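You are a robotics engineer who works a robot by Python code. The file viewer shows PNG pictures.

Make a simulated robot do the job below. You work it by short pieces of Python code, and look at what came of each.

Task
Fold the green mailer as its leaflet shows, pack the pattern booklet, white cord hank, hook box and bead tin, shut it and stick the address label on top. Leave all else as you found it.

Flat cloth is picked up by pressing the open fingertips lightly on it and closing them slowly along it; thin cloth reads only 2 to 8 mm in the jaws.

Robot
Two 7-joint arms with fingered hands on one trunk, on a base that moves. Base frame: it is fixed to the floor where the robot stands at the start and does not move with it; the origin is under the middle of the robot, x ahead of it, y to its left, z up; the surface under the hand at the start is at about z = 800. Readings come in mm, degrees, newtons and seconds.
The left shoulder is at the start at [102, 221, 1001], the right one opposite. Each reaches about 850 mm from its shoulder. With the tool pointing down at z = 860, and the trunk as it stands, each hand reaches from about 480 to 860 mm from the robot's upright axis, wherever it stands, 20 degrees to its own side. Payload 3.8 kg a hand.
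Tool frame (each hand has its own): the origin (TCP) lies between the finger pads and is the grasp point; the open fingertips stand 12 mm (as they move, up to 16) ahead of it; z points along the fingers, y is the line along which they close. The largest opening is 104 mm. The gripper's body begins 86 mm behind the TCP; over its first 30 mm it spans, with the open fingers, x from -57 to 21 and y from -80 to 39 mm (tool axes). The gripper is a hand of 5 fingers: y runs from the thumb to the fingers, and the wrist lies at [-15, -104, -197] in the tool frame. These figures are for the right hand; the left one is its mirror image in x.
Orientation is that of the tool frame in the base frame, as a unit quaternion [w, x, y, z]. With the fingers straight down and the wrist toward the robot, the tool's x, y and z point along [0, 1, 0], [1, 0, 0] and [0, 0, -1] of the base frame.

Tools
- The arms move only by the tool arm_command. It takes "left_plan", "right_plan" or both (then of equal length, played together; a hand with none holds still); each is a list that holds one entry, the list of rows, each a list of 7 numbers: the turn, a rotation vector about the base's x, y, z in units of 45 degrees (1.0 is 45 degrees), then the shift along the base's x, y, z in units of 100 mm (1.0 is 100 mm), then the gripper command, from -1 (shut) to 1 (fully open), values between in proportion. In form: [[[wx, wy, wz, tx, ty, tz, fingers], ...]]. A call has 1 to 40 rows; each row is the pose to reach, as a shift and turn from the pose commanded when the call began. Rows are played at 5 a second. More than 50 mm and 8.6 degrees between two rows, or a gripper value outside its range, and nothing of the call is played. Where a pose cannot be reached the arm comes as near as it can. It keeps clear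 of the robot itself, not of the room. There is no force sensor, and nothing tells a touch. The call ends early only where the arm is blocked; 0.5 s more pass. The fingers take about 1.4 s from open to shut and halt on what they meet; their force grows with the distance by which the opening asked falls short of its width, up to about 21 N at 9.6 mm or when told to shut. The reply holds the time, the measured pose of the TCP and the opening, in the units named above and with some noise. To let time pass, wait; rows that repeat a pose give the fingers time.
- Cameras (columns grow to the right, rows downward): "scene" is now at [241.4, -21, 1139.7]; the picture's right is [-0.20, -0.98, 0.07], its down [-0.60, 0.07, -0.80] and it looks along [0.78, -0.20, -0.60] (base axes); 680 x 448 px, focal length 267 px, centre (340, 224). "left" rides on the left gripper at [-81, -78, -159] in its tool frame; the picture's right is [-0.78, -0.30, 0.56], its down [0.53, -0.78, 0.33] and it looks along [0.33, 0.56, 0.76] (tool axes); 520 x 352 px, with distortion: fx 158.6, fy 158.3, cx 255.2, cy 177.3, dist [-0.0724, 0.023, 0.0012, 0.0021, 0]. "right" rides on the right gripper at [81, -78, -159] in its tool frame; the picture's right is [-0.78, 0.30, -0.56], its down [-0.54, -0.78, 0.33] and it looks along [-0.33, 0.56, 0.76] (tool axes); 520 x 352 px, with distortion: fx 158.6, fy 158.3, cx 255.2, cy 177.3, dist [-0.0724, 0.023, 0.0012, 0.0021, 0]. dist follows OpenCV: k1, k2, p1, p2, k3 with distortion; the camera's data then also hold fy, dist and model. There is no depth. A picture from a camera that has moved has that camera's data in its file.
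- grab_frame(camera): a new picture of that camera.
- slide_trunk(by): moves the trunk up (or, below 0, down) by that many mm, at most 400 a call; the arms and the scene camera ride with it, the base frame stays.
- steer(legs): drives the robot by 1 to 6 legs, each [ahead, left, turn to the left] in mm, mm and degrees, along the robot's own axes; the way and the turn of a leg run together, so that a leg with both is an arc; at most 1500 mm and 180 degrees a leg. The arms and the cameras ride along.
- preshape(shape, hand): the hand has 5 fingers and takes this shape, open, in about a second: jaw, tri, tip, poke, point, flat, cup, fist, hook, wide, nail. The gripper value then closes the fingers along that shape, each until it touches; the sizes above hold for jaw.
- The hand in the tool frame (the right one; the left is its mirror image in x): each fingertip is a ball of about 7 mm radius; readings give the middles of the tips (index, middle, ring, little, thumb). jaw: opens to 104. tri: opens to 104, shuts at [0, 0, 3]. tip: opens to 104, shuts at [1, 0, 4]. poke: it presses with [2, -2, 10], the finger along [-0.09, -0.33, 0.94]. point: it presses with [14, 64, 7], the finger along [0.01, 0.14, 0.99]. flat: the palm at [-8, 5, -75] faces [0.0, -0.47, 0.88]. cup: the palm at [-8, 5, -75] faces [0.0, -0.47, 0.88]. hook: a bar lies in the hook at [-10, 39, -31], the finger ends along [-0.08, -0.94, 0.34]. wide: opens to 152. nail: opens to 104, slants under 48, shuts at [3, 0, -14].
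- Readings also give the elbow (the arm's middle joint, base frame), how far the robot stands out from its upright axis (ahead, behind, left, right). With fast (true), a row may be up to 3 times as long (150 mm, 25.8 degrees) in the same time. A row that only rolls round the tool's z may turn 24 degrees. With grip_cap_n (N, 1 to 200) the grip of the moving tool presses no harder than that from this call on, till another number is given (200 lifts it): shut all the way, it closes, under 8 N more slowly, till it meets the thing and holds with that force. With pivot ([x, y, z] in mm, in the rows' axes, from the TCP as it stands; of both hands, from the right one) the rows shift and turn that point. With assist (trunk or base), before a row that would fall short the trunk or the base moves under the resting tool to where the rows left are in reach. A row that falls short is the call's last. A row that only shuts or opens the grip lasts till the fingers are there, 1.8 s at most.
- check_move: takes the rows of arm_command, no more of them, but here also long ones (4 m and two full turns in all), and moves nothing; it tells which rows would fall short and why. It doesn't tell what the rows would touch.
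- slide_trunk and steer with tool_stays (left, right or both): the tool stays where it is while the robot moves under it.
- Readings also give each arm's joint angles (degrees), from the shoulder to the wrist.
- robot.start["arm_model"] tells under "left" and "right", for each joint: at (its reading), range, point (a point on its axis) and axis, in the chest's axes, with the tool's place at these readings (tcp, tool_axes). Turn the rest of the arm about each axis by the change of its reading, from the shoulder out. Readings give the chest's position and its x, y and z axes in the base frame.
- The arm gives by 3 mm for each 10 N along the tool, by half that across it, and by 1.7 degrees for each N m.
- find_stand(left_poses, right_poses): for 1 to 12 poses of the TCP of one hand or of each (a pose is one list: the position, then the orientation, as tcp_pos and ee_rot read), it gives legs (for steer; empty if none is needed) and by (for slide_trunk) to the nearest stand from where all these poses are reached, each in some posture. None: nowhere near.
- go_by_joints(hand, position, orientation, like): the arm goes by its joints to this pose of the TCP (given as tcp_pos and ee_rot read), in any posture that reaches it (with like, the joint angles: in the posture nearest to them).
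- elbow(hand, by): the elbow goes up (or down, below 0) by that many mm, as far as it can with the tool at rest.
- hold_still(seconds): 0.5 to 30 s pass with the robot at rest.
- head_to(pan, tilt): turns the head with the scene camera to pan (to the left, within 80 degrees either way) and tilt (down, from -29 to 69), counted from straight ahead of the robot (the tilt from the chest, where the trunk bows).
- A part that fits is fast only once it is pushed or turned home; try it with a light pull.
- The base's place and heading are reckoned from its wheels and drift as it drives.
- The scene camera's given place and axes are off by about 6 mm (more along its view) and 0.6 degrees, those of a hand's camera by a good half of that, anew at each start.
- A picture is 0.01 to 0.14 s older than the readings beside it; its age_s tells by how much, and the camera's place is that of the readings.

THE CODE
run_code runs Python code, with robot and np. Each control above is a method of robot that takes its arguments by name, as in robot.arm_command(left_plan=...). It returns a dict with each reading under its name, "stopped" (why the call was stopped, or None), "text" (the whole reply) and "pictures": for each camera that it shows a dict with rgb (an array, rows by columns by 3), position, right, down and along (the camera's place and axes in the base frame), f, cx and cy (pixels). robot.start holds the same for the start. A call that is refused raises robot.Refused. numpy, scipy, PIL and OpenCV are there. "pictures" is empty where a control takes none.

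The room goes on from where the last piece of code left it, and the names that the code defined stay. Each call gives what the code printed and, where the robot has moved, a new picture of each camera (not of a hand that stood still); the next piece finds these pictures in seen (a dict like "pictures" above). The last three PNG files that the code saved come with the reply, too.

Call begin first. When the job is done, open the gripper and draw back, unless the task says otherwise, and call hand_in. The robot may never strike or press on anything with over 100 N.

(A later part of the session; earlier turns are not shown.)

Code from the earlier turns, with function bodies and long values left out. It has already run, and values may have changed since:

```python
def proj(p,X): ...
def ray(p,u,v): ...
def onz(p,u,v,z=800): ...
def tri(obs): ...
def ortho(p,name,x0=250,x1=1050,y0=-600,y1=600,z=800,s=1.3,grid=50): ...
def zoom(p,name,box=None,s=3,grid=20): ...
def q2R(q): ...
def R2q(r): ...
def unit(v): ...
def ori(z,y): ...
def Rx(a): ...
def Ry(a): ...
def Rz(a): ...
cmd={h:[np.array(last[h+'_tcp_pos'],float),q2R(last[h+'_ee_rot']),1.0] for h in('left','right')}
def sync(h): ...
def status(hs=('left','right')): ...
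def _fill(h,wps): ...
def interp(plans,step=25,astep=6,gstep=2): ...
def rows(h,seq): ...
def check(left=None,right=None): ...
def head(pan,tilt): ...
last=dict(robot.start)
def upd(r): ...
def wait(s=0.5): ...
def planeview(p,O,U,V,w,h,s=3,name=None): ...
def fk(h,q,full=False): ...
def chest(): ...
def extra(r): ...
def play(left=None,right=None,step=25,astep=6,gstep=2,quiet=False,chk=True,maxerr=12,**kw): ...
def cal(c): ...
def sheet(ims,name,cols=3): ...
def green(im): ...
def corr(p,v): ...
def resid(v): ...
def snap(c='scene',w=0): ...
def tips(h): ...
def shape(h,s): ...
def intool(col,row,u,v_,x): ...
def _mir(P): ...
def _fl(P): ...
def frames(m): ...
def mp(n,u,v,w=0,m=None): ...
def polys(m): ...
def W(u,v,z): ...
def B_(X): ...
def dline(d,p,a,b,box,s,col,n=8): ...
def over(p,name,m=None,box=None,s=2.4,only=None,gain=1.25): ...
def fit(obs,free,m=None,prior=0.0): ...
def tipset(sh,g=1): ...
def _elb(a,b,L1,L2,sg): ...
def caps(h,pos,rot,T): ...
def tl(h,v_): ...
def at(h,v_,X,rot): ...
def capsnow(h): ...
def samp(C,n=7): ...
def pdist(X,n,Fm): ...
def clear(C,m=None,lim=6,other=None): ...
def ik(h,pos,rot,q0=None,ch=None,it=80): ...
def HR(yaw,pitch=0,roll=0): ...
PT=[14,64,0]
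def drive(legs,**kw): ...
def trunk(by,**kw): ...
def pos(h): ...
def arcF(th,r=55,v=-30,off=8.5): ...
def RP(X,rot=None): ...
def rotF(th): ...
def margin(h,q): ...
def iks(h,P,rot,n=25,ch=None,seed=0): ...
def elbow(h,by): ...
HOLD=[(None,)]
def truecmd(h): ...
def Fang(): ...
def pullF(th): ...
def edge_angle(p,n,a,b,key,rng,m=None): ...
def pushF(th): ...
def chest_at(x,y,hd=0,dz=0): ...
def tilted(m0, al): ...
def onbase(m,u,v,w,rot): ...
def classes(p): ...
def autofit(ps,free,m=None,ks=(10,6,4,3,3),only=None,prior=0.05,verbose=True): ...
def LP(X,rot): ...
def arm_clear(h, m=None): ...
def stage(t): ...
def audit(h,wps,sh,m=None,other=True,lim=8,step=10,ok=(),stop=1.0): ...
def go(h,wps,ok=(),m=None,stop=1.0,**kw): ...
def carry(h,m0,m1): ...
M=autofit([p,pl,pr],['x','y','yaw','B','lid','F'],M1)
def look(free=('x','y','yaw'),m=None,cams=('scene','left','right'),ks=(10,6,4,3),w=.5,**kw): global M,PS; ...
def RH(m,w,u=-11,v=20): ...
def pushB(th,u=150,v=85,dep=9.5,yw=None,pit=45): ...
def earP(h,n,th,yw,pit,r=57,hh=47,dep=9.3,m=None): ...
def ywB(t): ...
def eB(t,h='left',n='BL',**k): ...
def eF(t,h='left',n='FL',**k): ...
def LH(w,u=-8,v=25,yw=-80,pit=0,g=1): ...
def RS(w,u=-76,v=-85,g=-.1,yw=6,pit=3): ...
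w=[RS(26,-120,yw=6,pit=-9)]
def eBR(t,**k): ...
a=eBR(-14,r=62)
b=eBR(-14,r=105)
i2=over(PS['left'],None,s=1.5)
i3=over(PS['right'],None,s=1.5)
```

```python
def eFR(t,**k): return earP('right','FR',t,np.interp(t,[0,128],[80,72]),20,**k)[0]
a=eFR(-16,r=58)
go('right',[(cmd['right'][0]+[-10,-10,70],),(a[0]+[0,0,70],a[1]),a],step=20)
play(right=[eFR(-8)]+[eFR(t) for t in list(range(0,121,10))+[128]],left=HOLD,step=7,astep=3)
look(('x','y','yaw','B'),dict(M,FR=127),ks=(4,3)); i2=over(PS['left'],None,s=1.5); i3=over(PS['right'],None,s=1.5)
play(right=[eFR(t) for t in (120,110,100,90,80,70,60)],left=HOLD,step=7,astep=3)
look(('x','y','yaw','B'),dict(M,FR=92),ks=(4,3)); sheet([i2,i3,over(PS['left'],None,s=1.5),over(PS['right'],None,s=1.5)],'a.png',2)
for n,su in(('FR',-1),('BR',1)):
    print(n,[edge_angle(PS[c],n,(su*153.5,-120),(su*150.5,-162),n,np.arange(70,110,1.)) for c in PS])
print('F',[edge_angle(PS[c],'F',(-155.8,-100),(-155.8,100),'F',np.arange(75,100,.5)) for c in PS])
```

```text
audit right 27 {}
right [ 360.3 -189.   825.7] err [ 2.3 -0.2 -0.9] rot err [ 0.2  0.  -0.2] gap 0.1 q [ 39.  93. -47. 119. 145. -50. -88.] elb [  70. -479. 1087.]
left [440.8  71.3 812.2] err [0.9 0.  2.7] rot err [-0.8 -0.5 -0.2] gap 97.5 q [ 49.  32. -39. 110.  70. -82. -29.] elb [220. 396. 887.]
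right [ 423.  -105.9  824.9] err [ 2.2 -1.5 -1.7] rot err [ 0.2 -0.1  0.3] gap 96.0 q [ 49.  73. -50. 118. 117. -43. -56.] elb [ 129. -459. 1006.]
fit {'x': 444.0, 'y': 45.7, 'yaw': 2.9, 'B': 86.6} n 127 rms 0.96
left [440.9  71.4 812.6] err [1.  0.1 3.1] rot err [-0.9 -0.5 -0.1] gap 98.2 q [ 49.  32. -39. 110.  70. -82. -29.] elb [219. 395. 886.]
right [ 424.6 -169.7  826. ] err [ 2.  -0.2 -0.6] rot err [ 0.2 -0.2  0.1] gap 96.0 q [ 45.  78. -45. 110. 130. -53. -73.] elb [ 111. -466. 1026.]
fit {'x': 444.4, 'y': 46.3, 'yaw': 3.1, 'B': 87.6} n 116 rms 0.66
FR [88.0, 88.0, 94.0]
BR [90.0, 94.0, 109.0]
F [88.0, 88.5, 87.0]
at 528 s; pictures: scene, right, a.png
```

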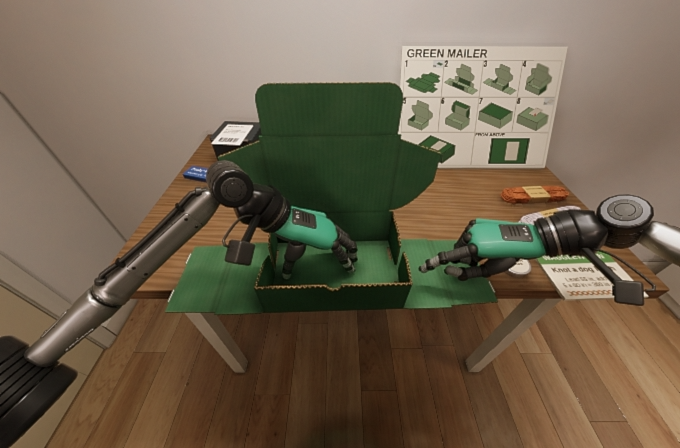

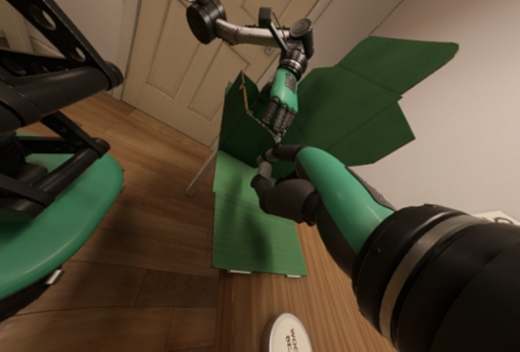

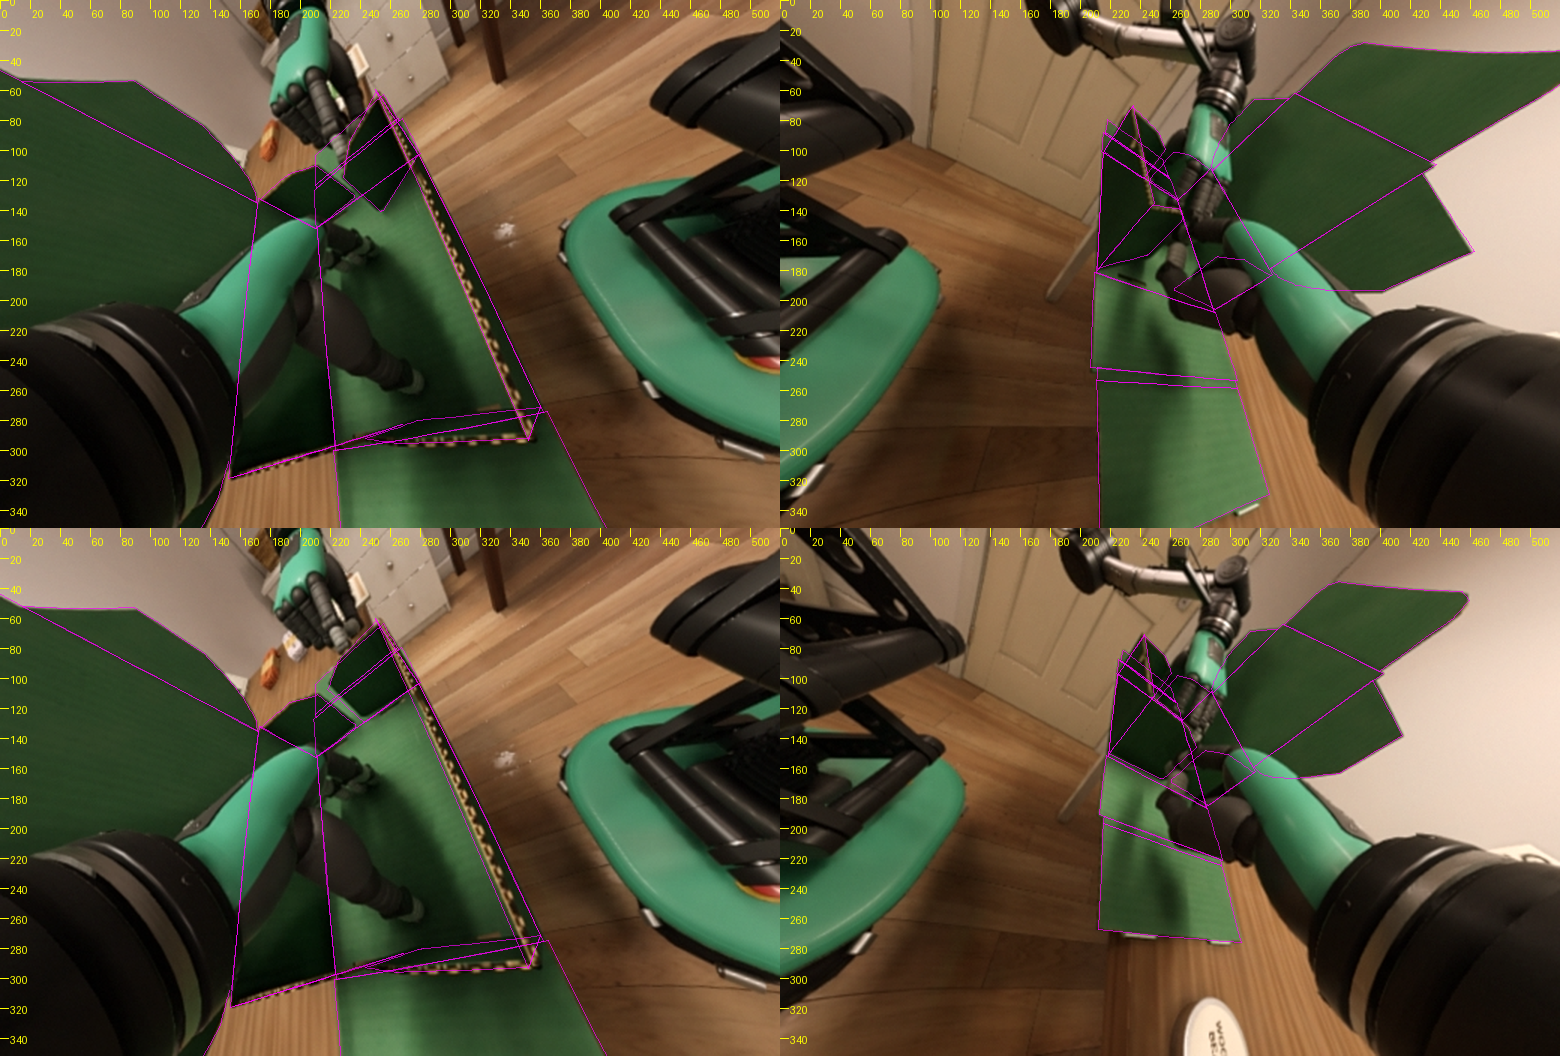

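```python
M.update(F=88,FR=89,BR=92)
def sideP(h,th,r=60,u=-58,dep=9.3,yw=None,pit=None):
    n='R' if h=='right' else 'L'; sg=-1 if h=='right' else 1; m=dict(M); m[n]=th
    rot=HR(M['yaw']-sg*(np.interp(th,[0,30,90],[42,45,65]) if yw is None else yw),np.interp(th,[0,30,90],[64,58,40]) if pit is None else pit)
    return (at(h,PT,mp(n,u,sg*(118.5+r),-dep,m),rot),rot)
for th in (0,15,30,50,70,90): print(th,clear(caps('right',*sideP('right',th),tipset('point')),dict(M,R=th),lim=12,other=capsnow('left')))
a=sideP('right',0,dep=28); b=sideP('right',0,u=-105,dep=28); c=sideP('right',0,u=-105,dep=-50,pit=50,yw=55)
w=[(cmd['right'][0]+[-40,-30,30],),c,b,a]
audit('right',w,'point')
check(right=w+[sideP('right',t) for t in range(0,91,10)]);
```

```text
0 {'R': ('index2', -5.1), 'R1': ('index2', -4.8), 'R2': ('index2', -1.3), 'table': ('little1', -3.4)}
15 {'R': ('index2', -1.4), 'R1': ('index2', -1.5), 'R2': ('index2', -0.4), 'table': ('little1', -5.3)}
30 {'R': ('index2', 1.2), 'R1': ('index2', 2.5), 'R2': ('index2', 3.4), 'table': ('little1', 1.1)}
50 {'R': ('index2', 1.2), 'R1': ('index2', 6.7), 'R2': ('index2', 9.0)}
70 {'R': ('index2', 1.2), 'R1': ('index2', 9.9)}
90 {'FR': ('index2', 3.8), 'R': ('index2', 1.2), 'R1': ('index2', 11.7)}
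audit right 28 {'table': (('index2', 1.7), 27)}
every row is in reach
right fingertips at the last pose, as now bent (base frame): [[394.0, -85.0, 860.0], [382.0, -177.0, 858.0], [394.0, -189.0, 861.0], [405.0, -196.0, 864.0], [375.0, -123.0, 860.0]]
at 528 s; pictures: scene
```

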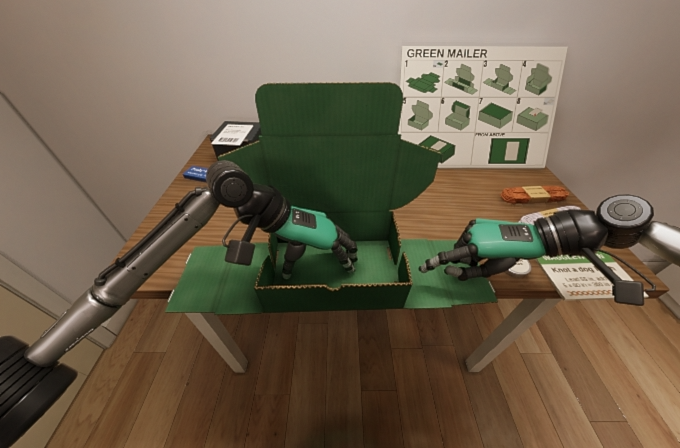

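```python
def sideP(h,th,r=60,u=-62,dep=9.3,yw=None,pit=None):
    n='R' if h=='right' else 'L'; sg=-1 if h=='right' else 1; m=dict(M); m[n]=th
    rot=HR(M['yaw']-sg*(np.interp(th,[0,30,90],[32,38,62]) if yw is None else yw),np.interp(th,[0,30,90],[64,58,40]) if pit is None else pit)
    return (at(h,PT,mp(n,u,sg*(118.5+r),-dep,m),rot),rot)
for th in (0,15,30): print(th,clear(caps('right',*sideP('right',th),tipset('point')),dict(M,R=th),lim=12))
a=sideP('right',0,dep=26); b=sideP('right',0,u=-105,dep=26); c=sideP('right',0,u=-105,dep=-50,pit=50,yw=55)
w=[(cmd['right'][0]+[-40,-30,30],),c,b,a]
go('right',w,step=18)
play(right=[sideP('right',t) for t in range(0,41,5)],left=HOLD,step=6,astep=3)
look(('x','y','yaw','R','R1'),dict(M,R=42),ks=(6,4,3)); i1=over(PS['left'],None,s=1.5); i2=over(PS['right'],None,s=1.5)
play(right=[sideP('right',t) for t in range(45,81,5)],left=HOLD,step=6,astep=3)
look(('x','y','yaw','R','R1'),dict(M,R=80),ks=(6,4,3)); sheet([i1,i2,over(PS['left'],None,s=1.5),over(PS['right'],None,s=1.5)],'a.png',2)
```

```text
0 {'R': ('index2', -3.5), 'R1': ('index2', 1.1), 'R2': ('index2', 6.1), 'table': ('index2', 5.6)}
15 {'R': ('index2', -1.7), 'R1': ('index2', 1.0), 'R2': ('index2', 4.7), 'table': ('index2', 7.8)}
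30 {'R': ('index2', 1.2), 'R1': ('index2', 2.5), 'R2': ('index2', 5.3), 'table': ('little1', 10.0)}
audit right 28 {'table': (('index2', 5.6), 27)}
right [ 378.9 -163.2  715.5] err [ 1.7 -0.3 -2.5] rot err [0.  0.  0.5] gap 96.0 q [ -22.    8.   14.  106.  133.  -54. -120.] elb [ -95. -236.  830.]
left [441.1  71.2 812.5] err [ 1.2 -0.1  3. ] rot err [-0.9 -0.5 -0.1] gap 98.2 q [ 49.  32. -39. 110.  70. -82. -29.] elb [217. 394. 886.]
right [ 376.7 -162.   779.4] err [ 1.   1.1 -1.1] rot err [ 0.  -0.2  0.2] gap 0.3 q [ -27.   27.   15.  121.  130.  -44. -101.] elb [ -92. -326.  865.]
fit {'x': 444.5, 'y': 46.2, 'yaw': 3.0, 'R': 36.6, 'R1': 2.8} n 148 rms 0.58
left [441.   71.2 812.8] err [ 1.1 -0.1  3.3] rot err [-0.9 -0.5 -0.2] gap 98.2 q [ 49.  32. -39. 111.  70. -82. -29.] elb [217. 394. 886.]
right [ 380.7 -143.1  813.4] err [ 1.3 -0.4 -1.9] rot err [-0.1  0.3 -0.3] gap 0.0 q [-21.  51.  14. 124. 126. -43. -81.] elb [ -26. -418.  916.]
fit {'x': 444.9, 'y': 47.0, 'yaw': 2.9, 'R': 80.0, 'R1': 0.9} n 99 rms 0.78
at 538 s; pictures: scene, right, a.png
```

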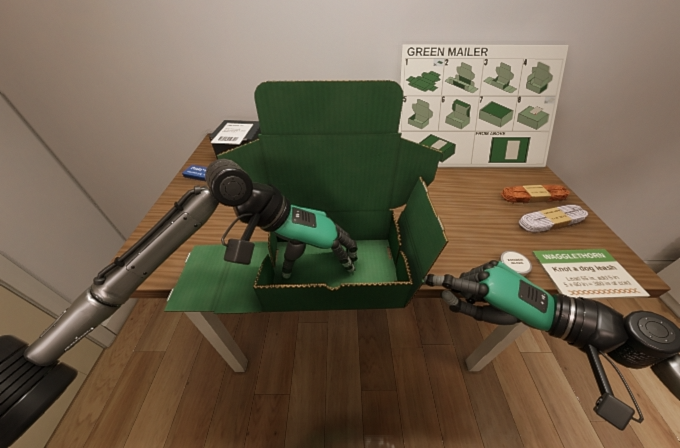

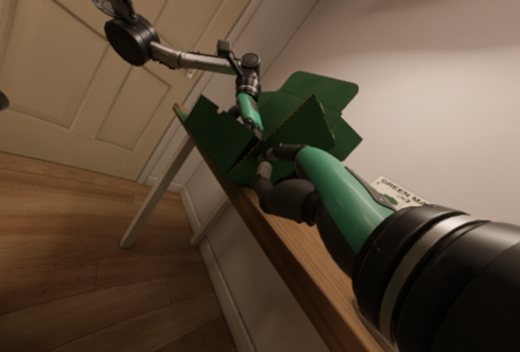

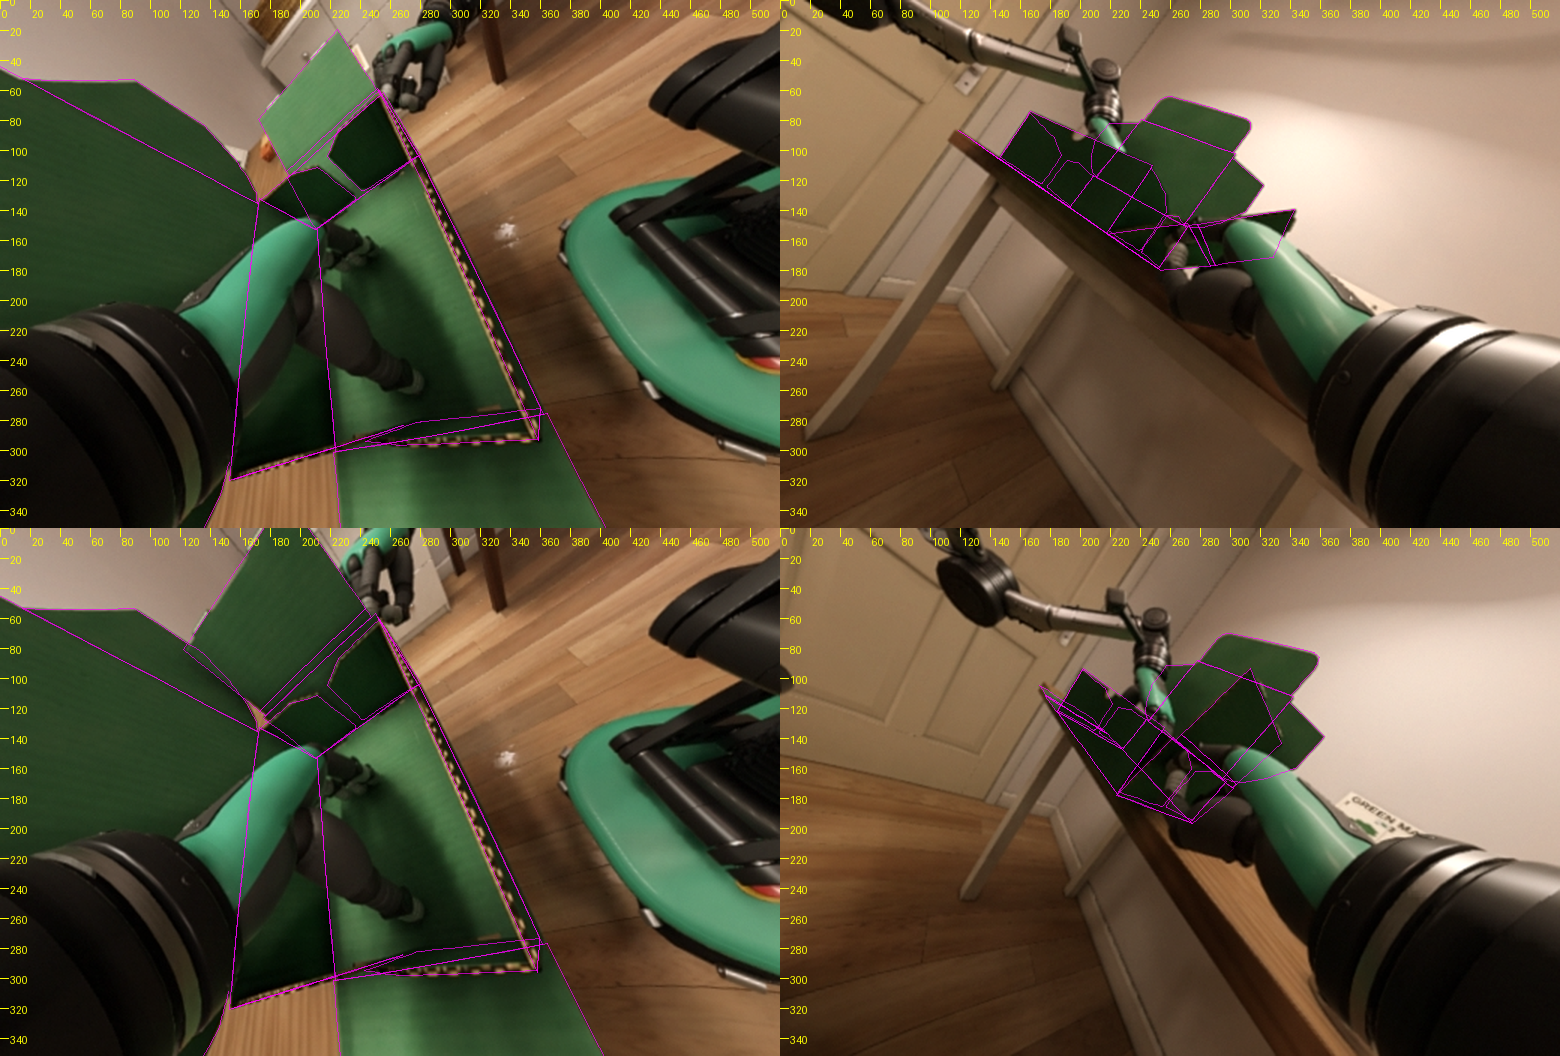

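```python
play(right=[sideP('right',t) for t in (85,89,91)],left=HOLD,step=4,astep=3)
look(('x','y','yaw','R'),dict(M,R=90,R1=0),ks=(4,3)); i1=over(PS['left'],None,s=1.5); i2=over(PS['scene'],None,box=(280,100,540,330),s=2.3)
play(right=[sideP('right',t) for t in (80,70,60,50,45)],left=HOLD,step=5,astep=3)
look(('x','y','yaw','R','B'),dict(M,R=60),ks=(10,6,4,3)); sheet([i1,i2,over(PS['left'],None,s=1.5),over(PS['right'],None,s=1.5)],'a.png',2)
def roll(h,phi,r=50,ht=42,u=12,pmax=48,dth=9.5,dfi=9.0,squeeze=0,m=None,Rw=90):
    # hand pose for the inner wall turned by phi; thumb on the outer wall, fingertips on the inner
    n='R' if h=='right' else 'L'; sg=-1 if h=='right' else 1; m=dict(m or M); m[n]=Rw; m[n+'1']=phi/2; m[n+'2']=phi/2
    Pf=mp(n+'2',u,sg*(204+r),-dfi,m); Pt=mp(n,u,sg*(118.5+ht),-dth,m); d=Pf-Pt
    inward=Rz(m['yaw']).apply([0,-sg,0]); pit=np.degrees(np.arctan2(d[2],d@inward)); o=np.linalg.norm(d)/2
    if pit>pmax:
        o=min(59.6,o*1.0); pit=pmax
    rot=HR(m['yaw']-sg*90,pit); g=np.clip((o-squeeze/2-7)/26.3-1,-1,1)
    P=Pf-rot.apply([0,o,3.3])
    return (P,rot,float(g)),m,pit
for phi in(0,30,60,90,120,150,170,180):
    a,m,pit=roll('right',phi); print(phi,round(pit),round(a[2],2),B_(a[0]),clear(caps('right',a[0],a[1],tipset('jaw',a[2])),m,lim=6),ik('right',a[0],a[1])[:2])
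```

```text
left [441.   71.4 812.7] err [1.1 0.1 3.2] rot err [-0.8 -0.5 -0.1] gap 98.2 q [ 49.  32. -39. 110.  70. -82. -29.] elb [217. 394. 886.]
right [ 381.9 -133.1  819. ] err [ 0.6 -0.  -1.5] rot err [ 0.2 -0.1  0.3] gap 96.0 q [-17.  56.  10. 124. 126. -44. -78.] elb [  -1. -429.  927.]
fit {'x': 445.7, 'y': 46.6, 'yaw': 2.8, 'R': 91.5} n 101 rms 0.81
left [441.   71.8 812.5] err [1.1 0.5 3. ] rot err [-0.9 -0.5 -0.1] gap 98.2 q [ 49.  32. -39. 110.  70. -82. -29.] elb [217. 394. 886.]
right [ 377.8 -160.3  784.7] err [ 1.7  0.8 -1.2] rot err [-0.  -0.2  0.3] gap 0.0 q [-27.  31.  15. 122. 129. -43. -98.] elb [ -86. -343.  871.]
fit {'x': 445.2, 'y': 47.1, 'yaw': 2.6, 'R': 57.0, 'B': 87.4} n 153 rms 0.77
0 48 0.51 [  12.  -161.2  904.5] {'R2': ('middle2', 0.4)} (array([ 40.4,  47. , -21.4,  90.5, 134.5, -78.7, -77. ]), 0.07616487241447449)
30 48 0.55 [  12.  -133.7  901.3] {'R2': ('middle2', 0.2)} (array([ 40.6,  45. , -23.2,  92.8, 132.4, -75.4, -75.8]), 0.08910237703164765)
60 48 0.47 [  12. -109.  887.] {'R2': ('middle2', 0.2)} (array([ 40. ,  42.5, -25.1,  93.4, 129.9, -72.9, -76.2]), 0.0697712192449073)
90 38 0.29 [ 12.  -97.6 871.3] {'BR': ('thumb2', 5.7), 'R': ('thumb2', 0.4), 'R2': ('middle2', 0.3)} (array([ 44.4,  44. , -30.3,  96.5, 121.4, -70.8, -70.1]), 0.0006330813897494936)
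120 19 0.02 [ 12.  -97.2 857.9] {'BR': ('thumb2', 5.6), 'R': ('thumb2', 0.3), 'R2': ('middle2', 0.4)} (array([ 53.6,  44.8, -37.9, 100.7, 105.7, -73.7, -56.6]), 0.0019301803663700646)
150 -1 -0.32 [  12.  -103.2  846.4] {'BR': ('thumb2', 5.5), 'R': ('thumb2', 0.2), 'R2': ('middle2', 0.5)} (array([ 62.2,  40.1, -44.4, 102.4,  88.4, -85. , -43.9]), 0.10017987468012256)
170 -18 -0.58 [  12.  -109.7  841.1] {'BR': ('thumb2', 5.4), 'R': ('thumb2', 0.1), 'R1': ('thumb2', 1.2), 'R2': ('middle2', 0.6)} (array([ 67.6,  33.7, -49.6, 101.4,  76. , -97. , -37.2]), 0.004988635077287309)
180 -28 -0.7 [  12.  -113.4  839.4] {'BR': ('thumb2', 2.4), 'R': ('thumb2', -4.5), 'R1': ('thumb2', -4.5), 'R2': ('middle2', 0.6)} (array([  70.4,   29. ,  -53.3,   99.6,   69. , -104.7,  -34.5]), 0.0016429919960878805)
at 543 s; pictures: scene, right, a.png
```

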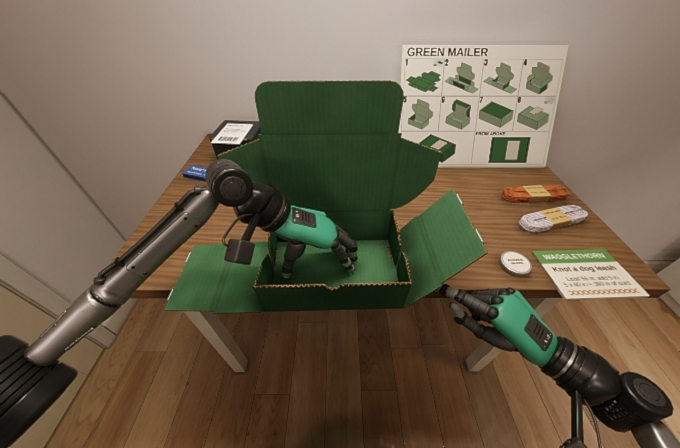

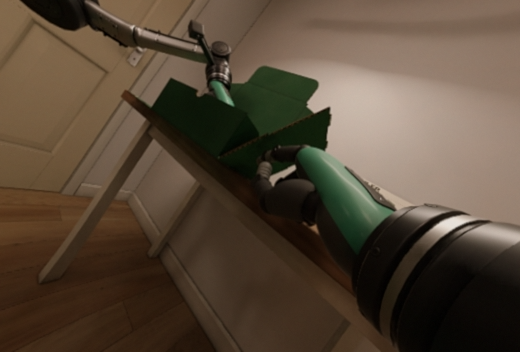

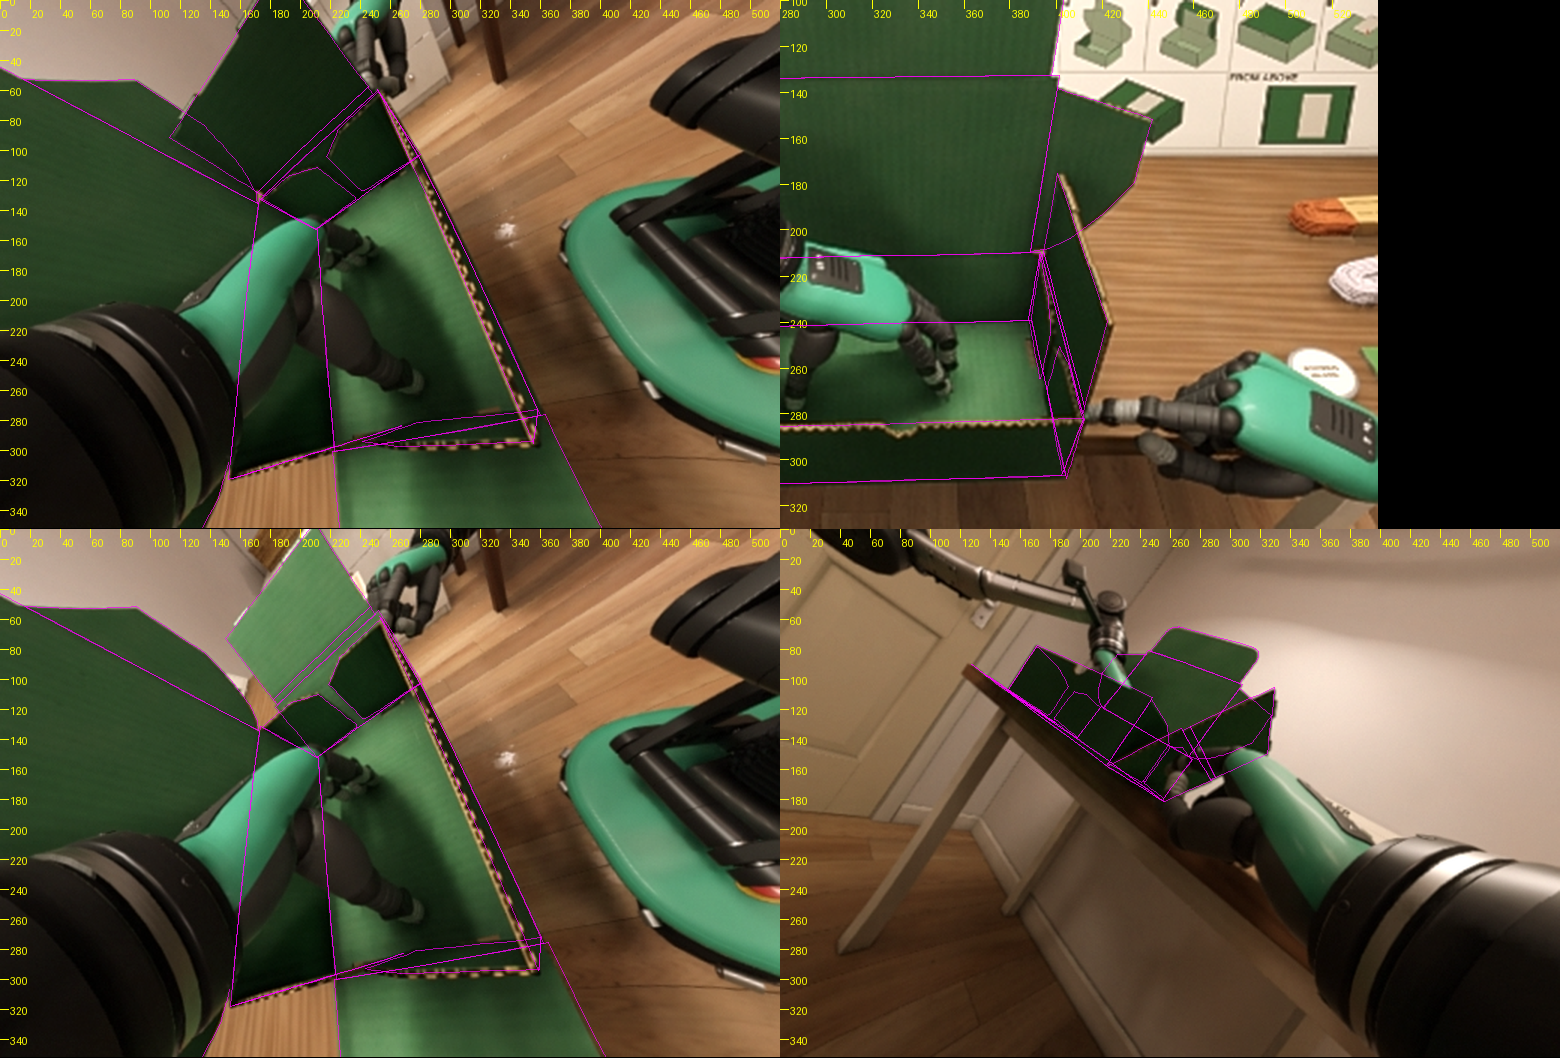

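```python
def roll2(h,phi,**k):
    k.setdefault('r',float(np.interp(phi,[0,90,180],[56,54,43]))); k.setdefault('ht',float(np.interp(phi,[0,90,180],[48,46,36]))); k.setdefault('u',-10)
    return roll(h,phi,**k)
for phi in(0,60,90,120,150,170,180):
    a,m,pit=roll2('right',phi); print(phi,round(pit),round(a[2],2),B_(a[0]),clear(caps('right',a[0],a[1],tipset('jaw',a[2])),m,lim=6,other=caps('left',*LH(12,-4,45,-84)[:2],tipset('jaw',.4))))
go('right',[(cmd['right'][0]+[-30,-30,10],),(W(-90,-290,900),HR(75,40))],step=18)
shape('right','jaw')
go('left',[LH(22,-4,25,-84),LH(22,-4,45,-84,g=.4)],ok=('base','table'),step=8); wait(1)
play(left=[LH(14,-4,45,-84,g=.4),LH(8,-4,45,-84,g=.4)],step=4)
look(('x','y','yaw','R','B'),ks=(6,4,3))
def preR(h,th,dfi=9,pit=48):
    n='R' if h=='right' else 'L'; sg=-1 if h=='right' else 1; m=dict(M); m[n]=th; m[n+'1']=m[n+'2']=0
    rot=HR(M['yaw']-sg*90,pit); Pf=mp(n+'2',-10,sg*260,-dfi,m); return (Pf-rot.apply([0,47,3.3]),rot,.52)
for th in (57,70,90): print(th,clear(caps('right',*preR('right',th)[:2],tipset('jaw',.52)),dict(M,R=th),lim=20),preR('right',th)[0])
```

```text
0 48 0.51 [ -10.  -161.2  910.5] {'R2': ('middle2', 0.4)}
60 48 0.48 [ -10.  -105.1  889.1] {'R': ('thumb2', 5.9), 'R2': ('middle2', 0.2)}
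90 34 0.31 [-10.  -95.4 873.4] {'FR': ('thumb2', 2.2), 'R': ('thumb2', 0.4), 'R2': ('middle2', 0.3)}
120 19 0.02 [-10.  -97.  858.1] {'FR': ('thumb2', 2.1), 'R': ('thumb2', 0.3), 'R2': ('middle2', 0.4)}
150 6 -0.35 [ -10.  -104.4  846.5] {'FR': ('thumb2', 2.0), 'R': ('thumb2', 0.2), 'R2': ('middle2', 0.6)}
170 -1 -0.63 [ -10.  -111.2  841.7] {'FR': ('thumb2', 2.0), 'R': ('thumb2', 0.2), 'R2': ('middle2', 0.8)}
180 -2 -0.77 [ -10.  -114.9  840.3] {'FR': ('thumb2', 2.0), 'BR': ('ring2', 3.4), 'R': ('thumb2', 0.2), 'R2': ('middle2', 0.9)}
audit right 18 {}
right [ 370.3 -246.5  900.9] err [1.9 0.2 0.9] rot err [0.1 0.  0.1] gap 0.0 q [-22.  63.  34. 112. 143. -71. -81.] elb [   3. -455.  972.]
right jaw 93.1 [[6.4, 58.9, 3.2], [-10.7, 49.0, 4.8], [-26.7, 48.4, 2.0], [-43.4, 48.0, -15.6], [1.1, -55.0, 3.0]]
audit left 4 {'base': (('thumb2', 2.7), 0), 'table': (('thumb2', 5.0), 0), 'FL': (('thumb1', 7.1), 3)}
left [440.7  91.5 823.8] err [ 1.5 -0.4  0.3] rot err [0.1 0.  0. ] gap 77.8 q [ 50.  34. -37. 111.  73. -84. -30.] elb [219. 408. 895.]
left [440.   91.9 814.5] err [0.8 0.  5. ] rot err [-0.2 -0.   0. ] gap 71.2 q [ 48.  34. -37. 111.  72. -83. -31.] elb [215. 409. 891.]
fit {'x': 445.7, 'y': 46.6, 'yaw': 2.7, 'R': 57.0, 'B': 87.4} n 138 rms 0.83
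57 {'R2': ('middle2', -1.3)} [ 446.9 -190.6  882.6]
70 {'R2': ('middle2', 0.6)} [ 445.6 -162.9  898.7]
90 {'R2': ('middle2', 0.4)} [ 443.3 -115.1  910.3]
at 551 s; pictures: scene, right, left
```

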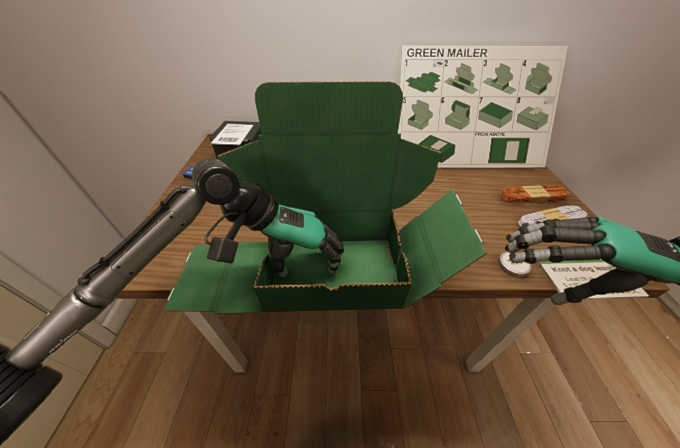

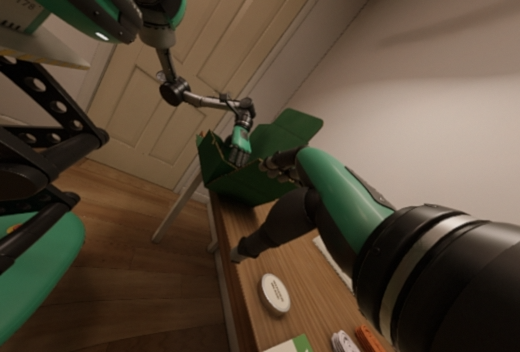

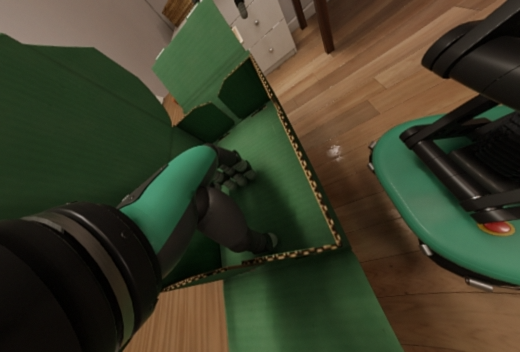

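```python
go('right',[preR('right',50,dfi=30,pit=42),preR('right',55,dfi=12,pit=46)],step=15)
play(right=[preR('right',t) for t in (60,66,72,78,84,90)]+[roll2('right',f)[0] for f in (10,20,30,40,50,60)],left=HOLD,step=6,astep=3)
look(('x','y','yaw','B'),dict(M,R=90,R1=30,R2=30),ks=(4,3))
sheet([over(PS['left'],None,s=1.5),over(PS['right'],None,s=1.5),over(PS['scene'],None,box=(300,170,460,320),s=3.5,gain=1.7),over(PS['scene'],None,0,box=(300,170,460,320),s=3.5,gain=1.7)],'a.png',2)
```

```text
audit right 14 {'R2': (('middle2', 5.8), 13)}
right [ 447.7 -198.1  878.5] err [ 0.5  0.  -0.5] rot err [-0.1  0.1  0.3] gap 80.1 q [ 35.  53. -15.  84. 137. -89. -83.] elb [ 144. -416.  920.]
left [440.5  91.7 815.4] err [ 1.3 -0.2  5.9] rot err [-0.2 -0.1  0. ] gap 73.3 q [ 49.  34. -37. 111.  72. -83. -31.] elb [214. 406. 889.]
right [442.4 -58.4 887.7] err [ 1.7  0.5 -1.4] rot err [ 0.2 -0.2  0.1] gap 78.6 q [ 36.  44. -23.  99. 130. -71. -76.] elb [ 164. -384.  892.]
fit {'x': 445.2, 'y': 47.2, 'yaw': 2.5, 'B': 87.1} n 95 rms 0.89
at 561 s; pictures: scene, right, a.png
```

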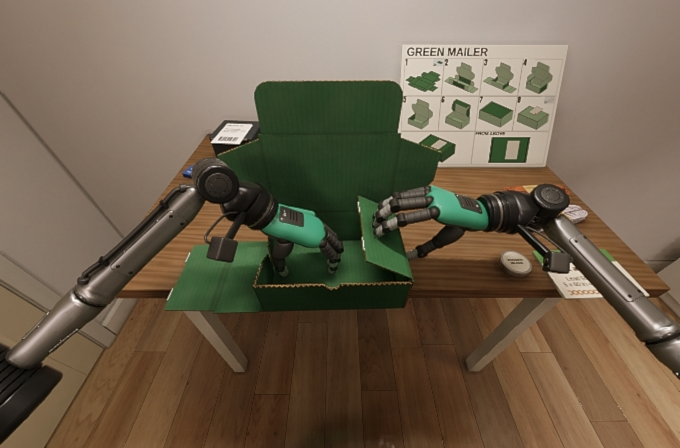

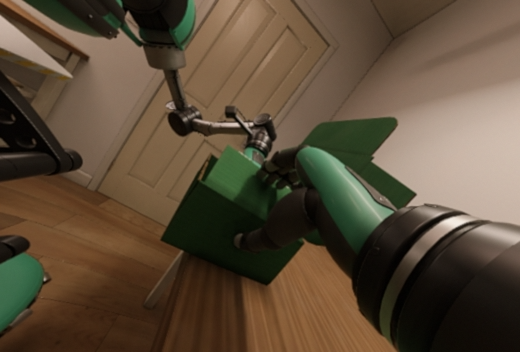

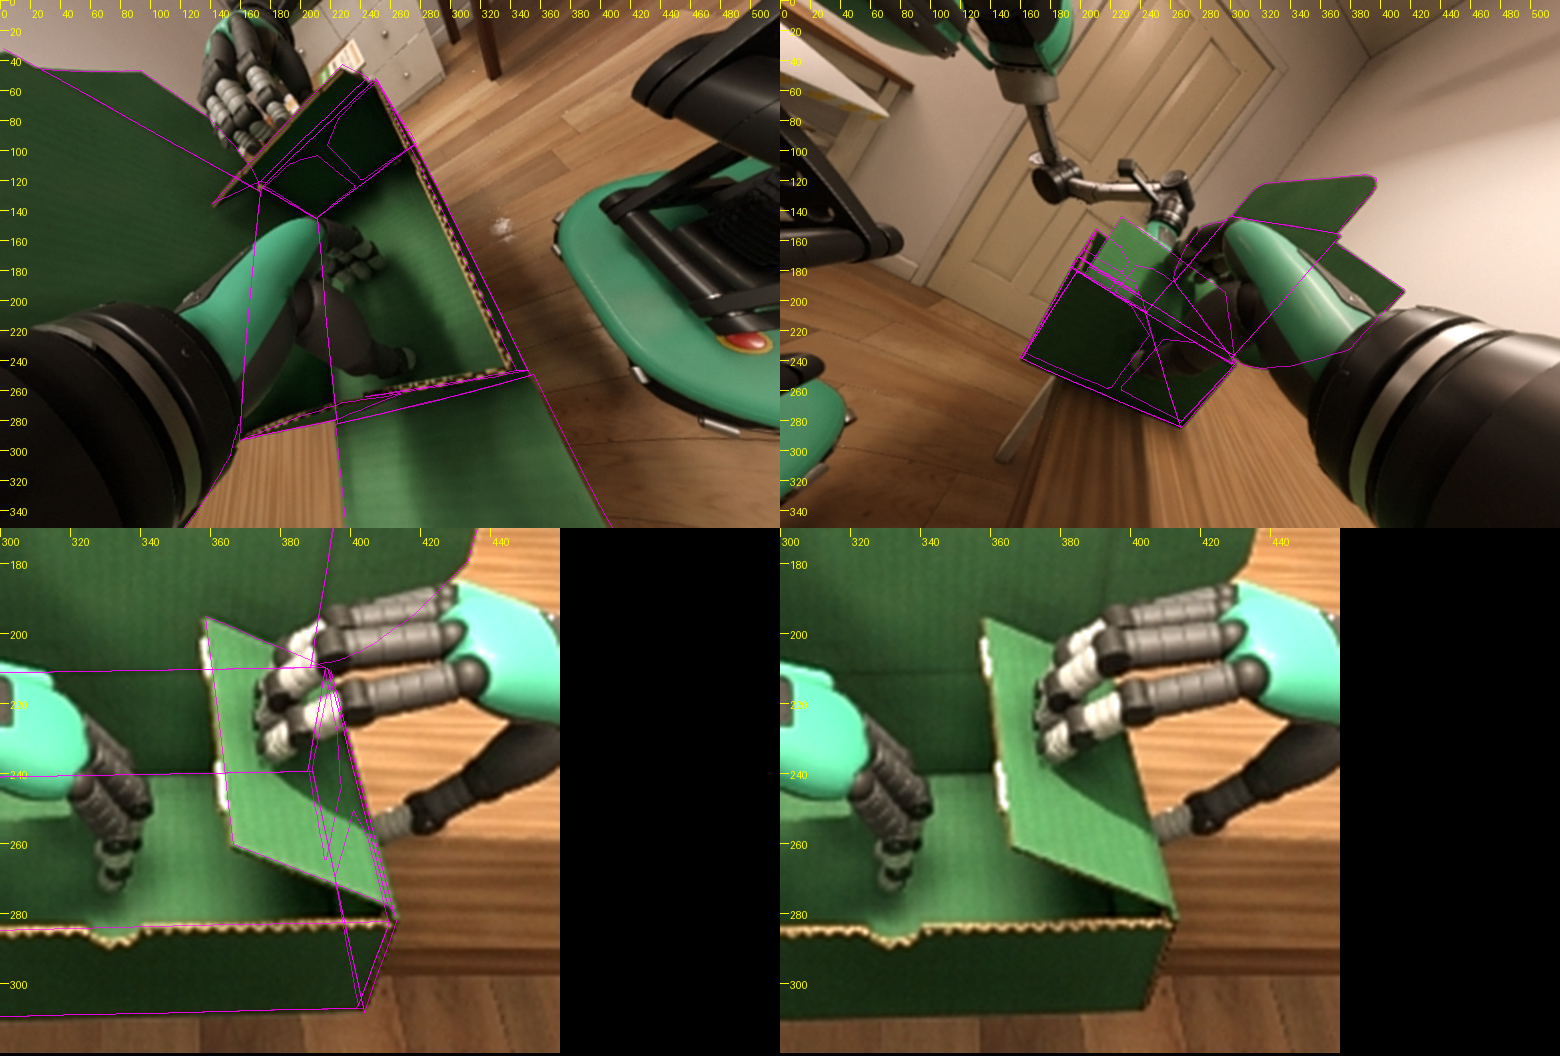

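```python
def view4(box=(300,170,460,320),m=None):
    sheet([over(PS['left'],None,m,s=1.5,gain=1.6),over(PS['right'],None,m,s=1.5,gain=1.6),over(PS['scene'],None,m,box=box,s=3.5,gain=1.7),over(PS['scene'],None,0,box=box,s=3.5,gain=1.7)],'a.png',2)
play(right=[roll2('right',f)[0] for f in (68,76,84,92,100,108,116,125)],left=HOLD,step=5,astep=3)
look(('x','y','yaw','B'),dict(M,R=90,R1=62,R2=62),ks=(4,3)); print(B_(tips('right')),last['right_fingertips'])
view4()
```

```text
left [440.5  91.8 815.4] err [ 1.3 -0.1  5.9] rot err [-0.2 -0.1  0. ] gap 73.3 q [ 49.  34. -37. 111.  72. -83. -31.] elb [214. 406. 889.]
right [440.  -52.1 855.1] err [ 0.5 -1.1 -0.8] rot err [-0.3  0.  -0.3] gap 48.4 q [ 53.  48. -40. 107. 104. -72. -53.] elb [ 203. -393.  939.]
fit {'x': 445.6, 'y': 46.7, 'yaw': 2.6, 'B': 87.1} n 102 rms 1.03
[[ -15.2  -66.   858.8]
 [   2.   -66.5  859. ]
 [  17.2  -70.4  861.9]
 [  33.1  -73.2  873.1]
 [ -11.  -128.7  841.9]] [[5.4, 32.5, 4.2], [-11.8, 32.1, 3.9], [-27.0, 29.3, 0.0], [-42.9, 29.8, -11.6], [0.9, -32.5, 2.8]]
at 565 s; pictures: scene, right, a.png
```

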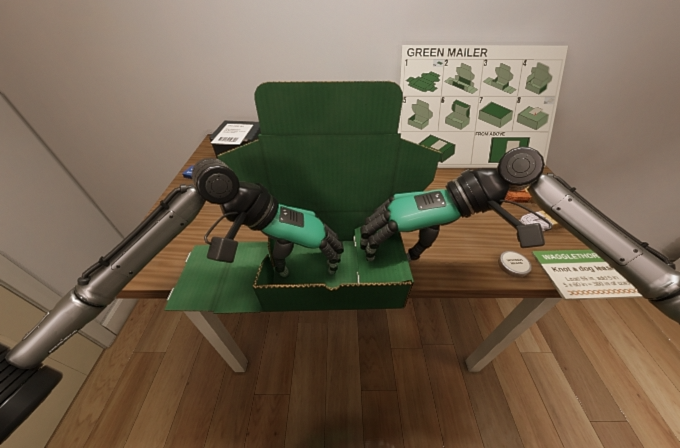

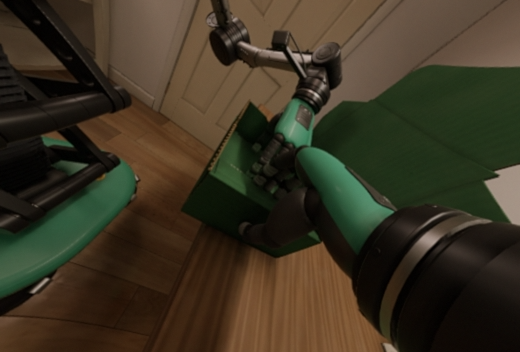

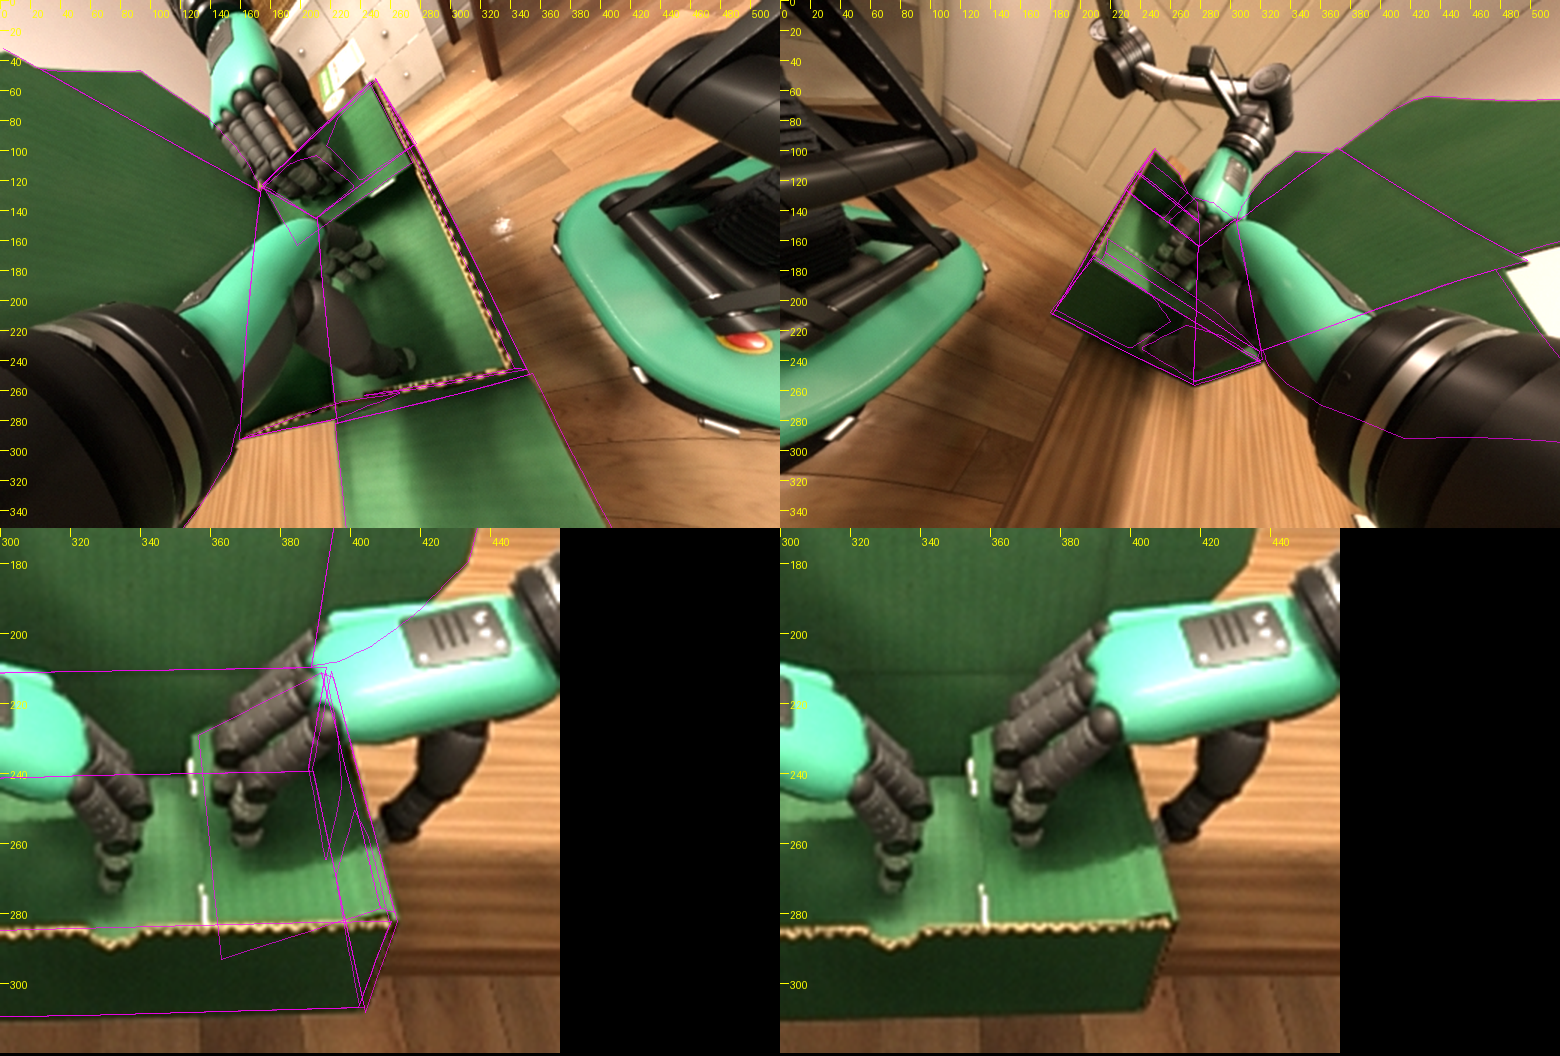

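```python
play(right=[roll2('right',f)[0] for f in (131,137,143,149,155,160,165)],left=HOLD,step=4,astep=3,grip_cap_n=21)
look(('x','y','yaw','B'),dict(M,R=90,R1=82,R2=82),ks=(4,3)); print(B_(tips('right')),last['right_fingertips'],cmd['right'][2])
view4()
```

```text
left [440.5  92.1 815.5] err [1.3 0.2 6. ] rot err [-0.2 -0.1  0. ] gap 73.3 q [ 49.  34. -37. 111.  72. -83. -31.] elb [214. 406. 889.]
right [440.3 -62.9 842.4] err [-0.3  0.2 -0.2] rot err [0.1 0.2 0.2] gap 33.4 q [ 62.  46. -47. 107.  93. -80. -44.] elb [ 227. -382.  952.]
fit {'x': 451.8, 'y': 45.3, 'yaw': 4.0, 'B': 89.8} n 97 rms 1.17
[[ -23.7  -86.9  838.6]
 [  -6.2  -86.7  838.4]
 [   9.4  -83.8  842.1]
 [  25.6  -90.2  854. ]
 [ -19.3 -125.   839.9]] [[6.0, 21.5, 3.9], [-11.5, 22.1, 4.1], [-27.0, 25.4, 0.4], [-43.3, 19.5, -11.7], [0.8, -16.4, 2.2]] -0.5582812688924279
at 568 s; pictures: scene, right, a.png
```

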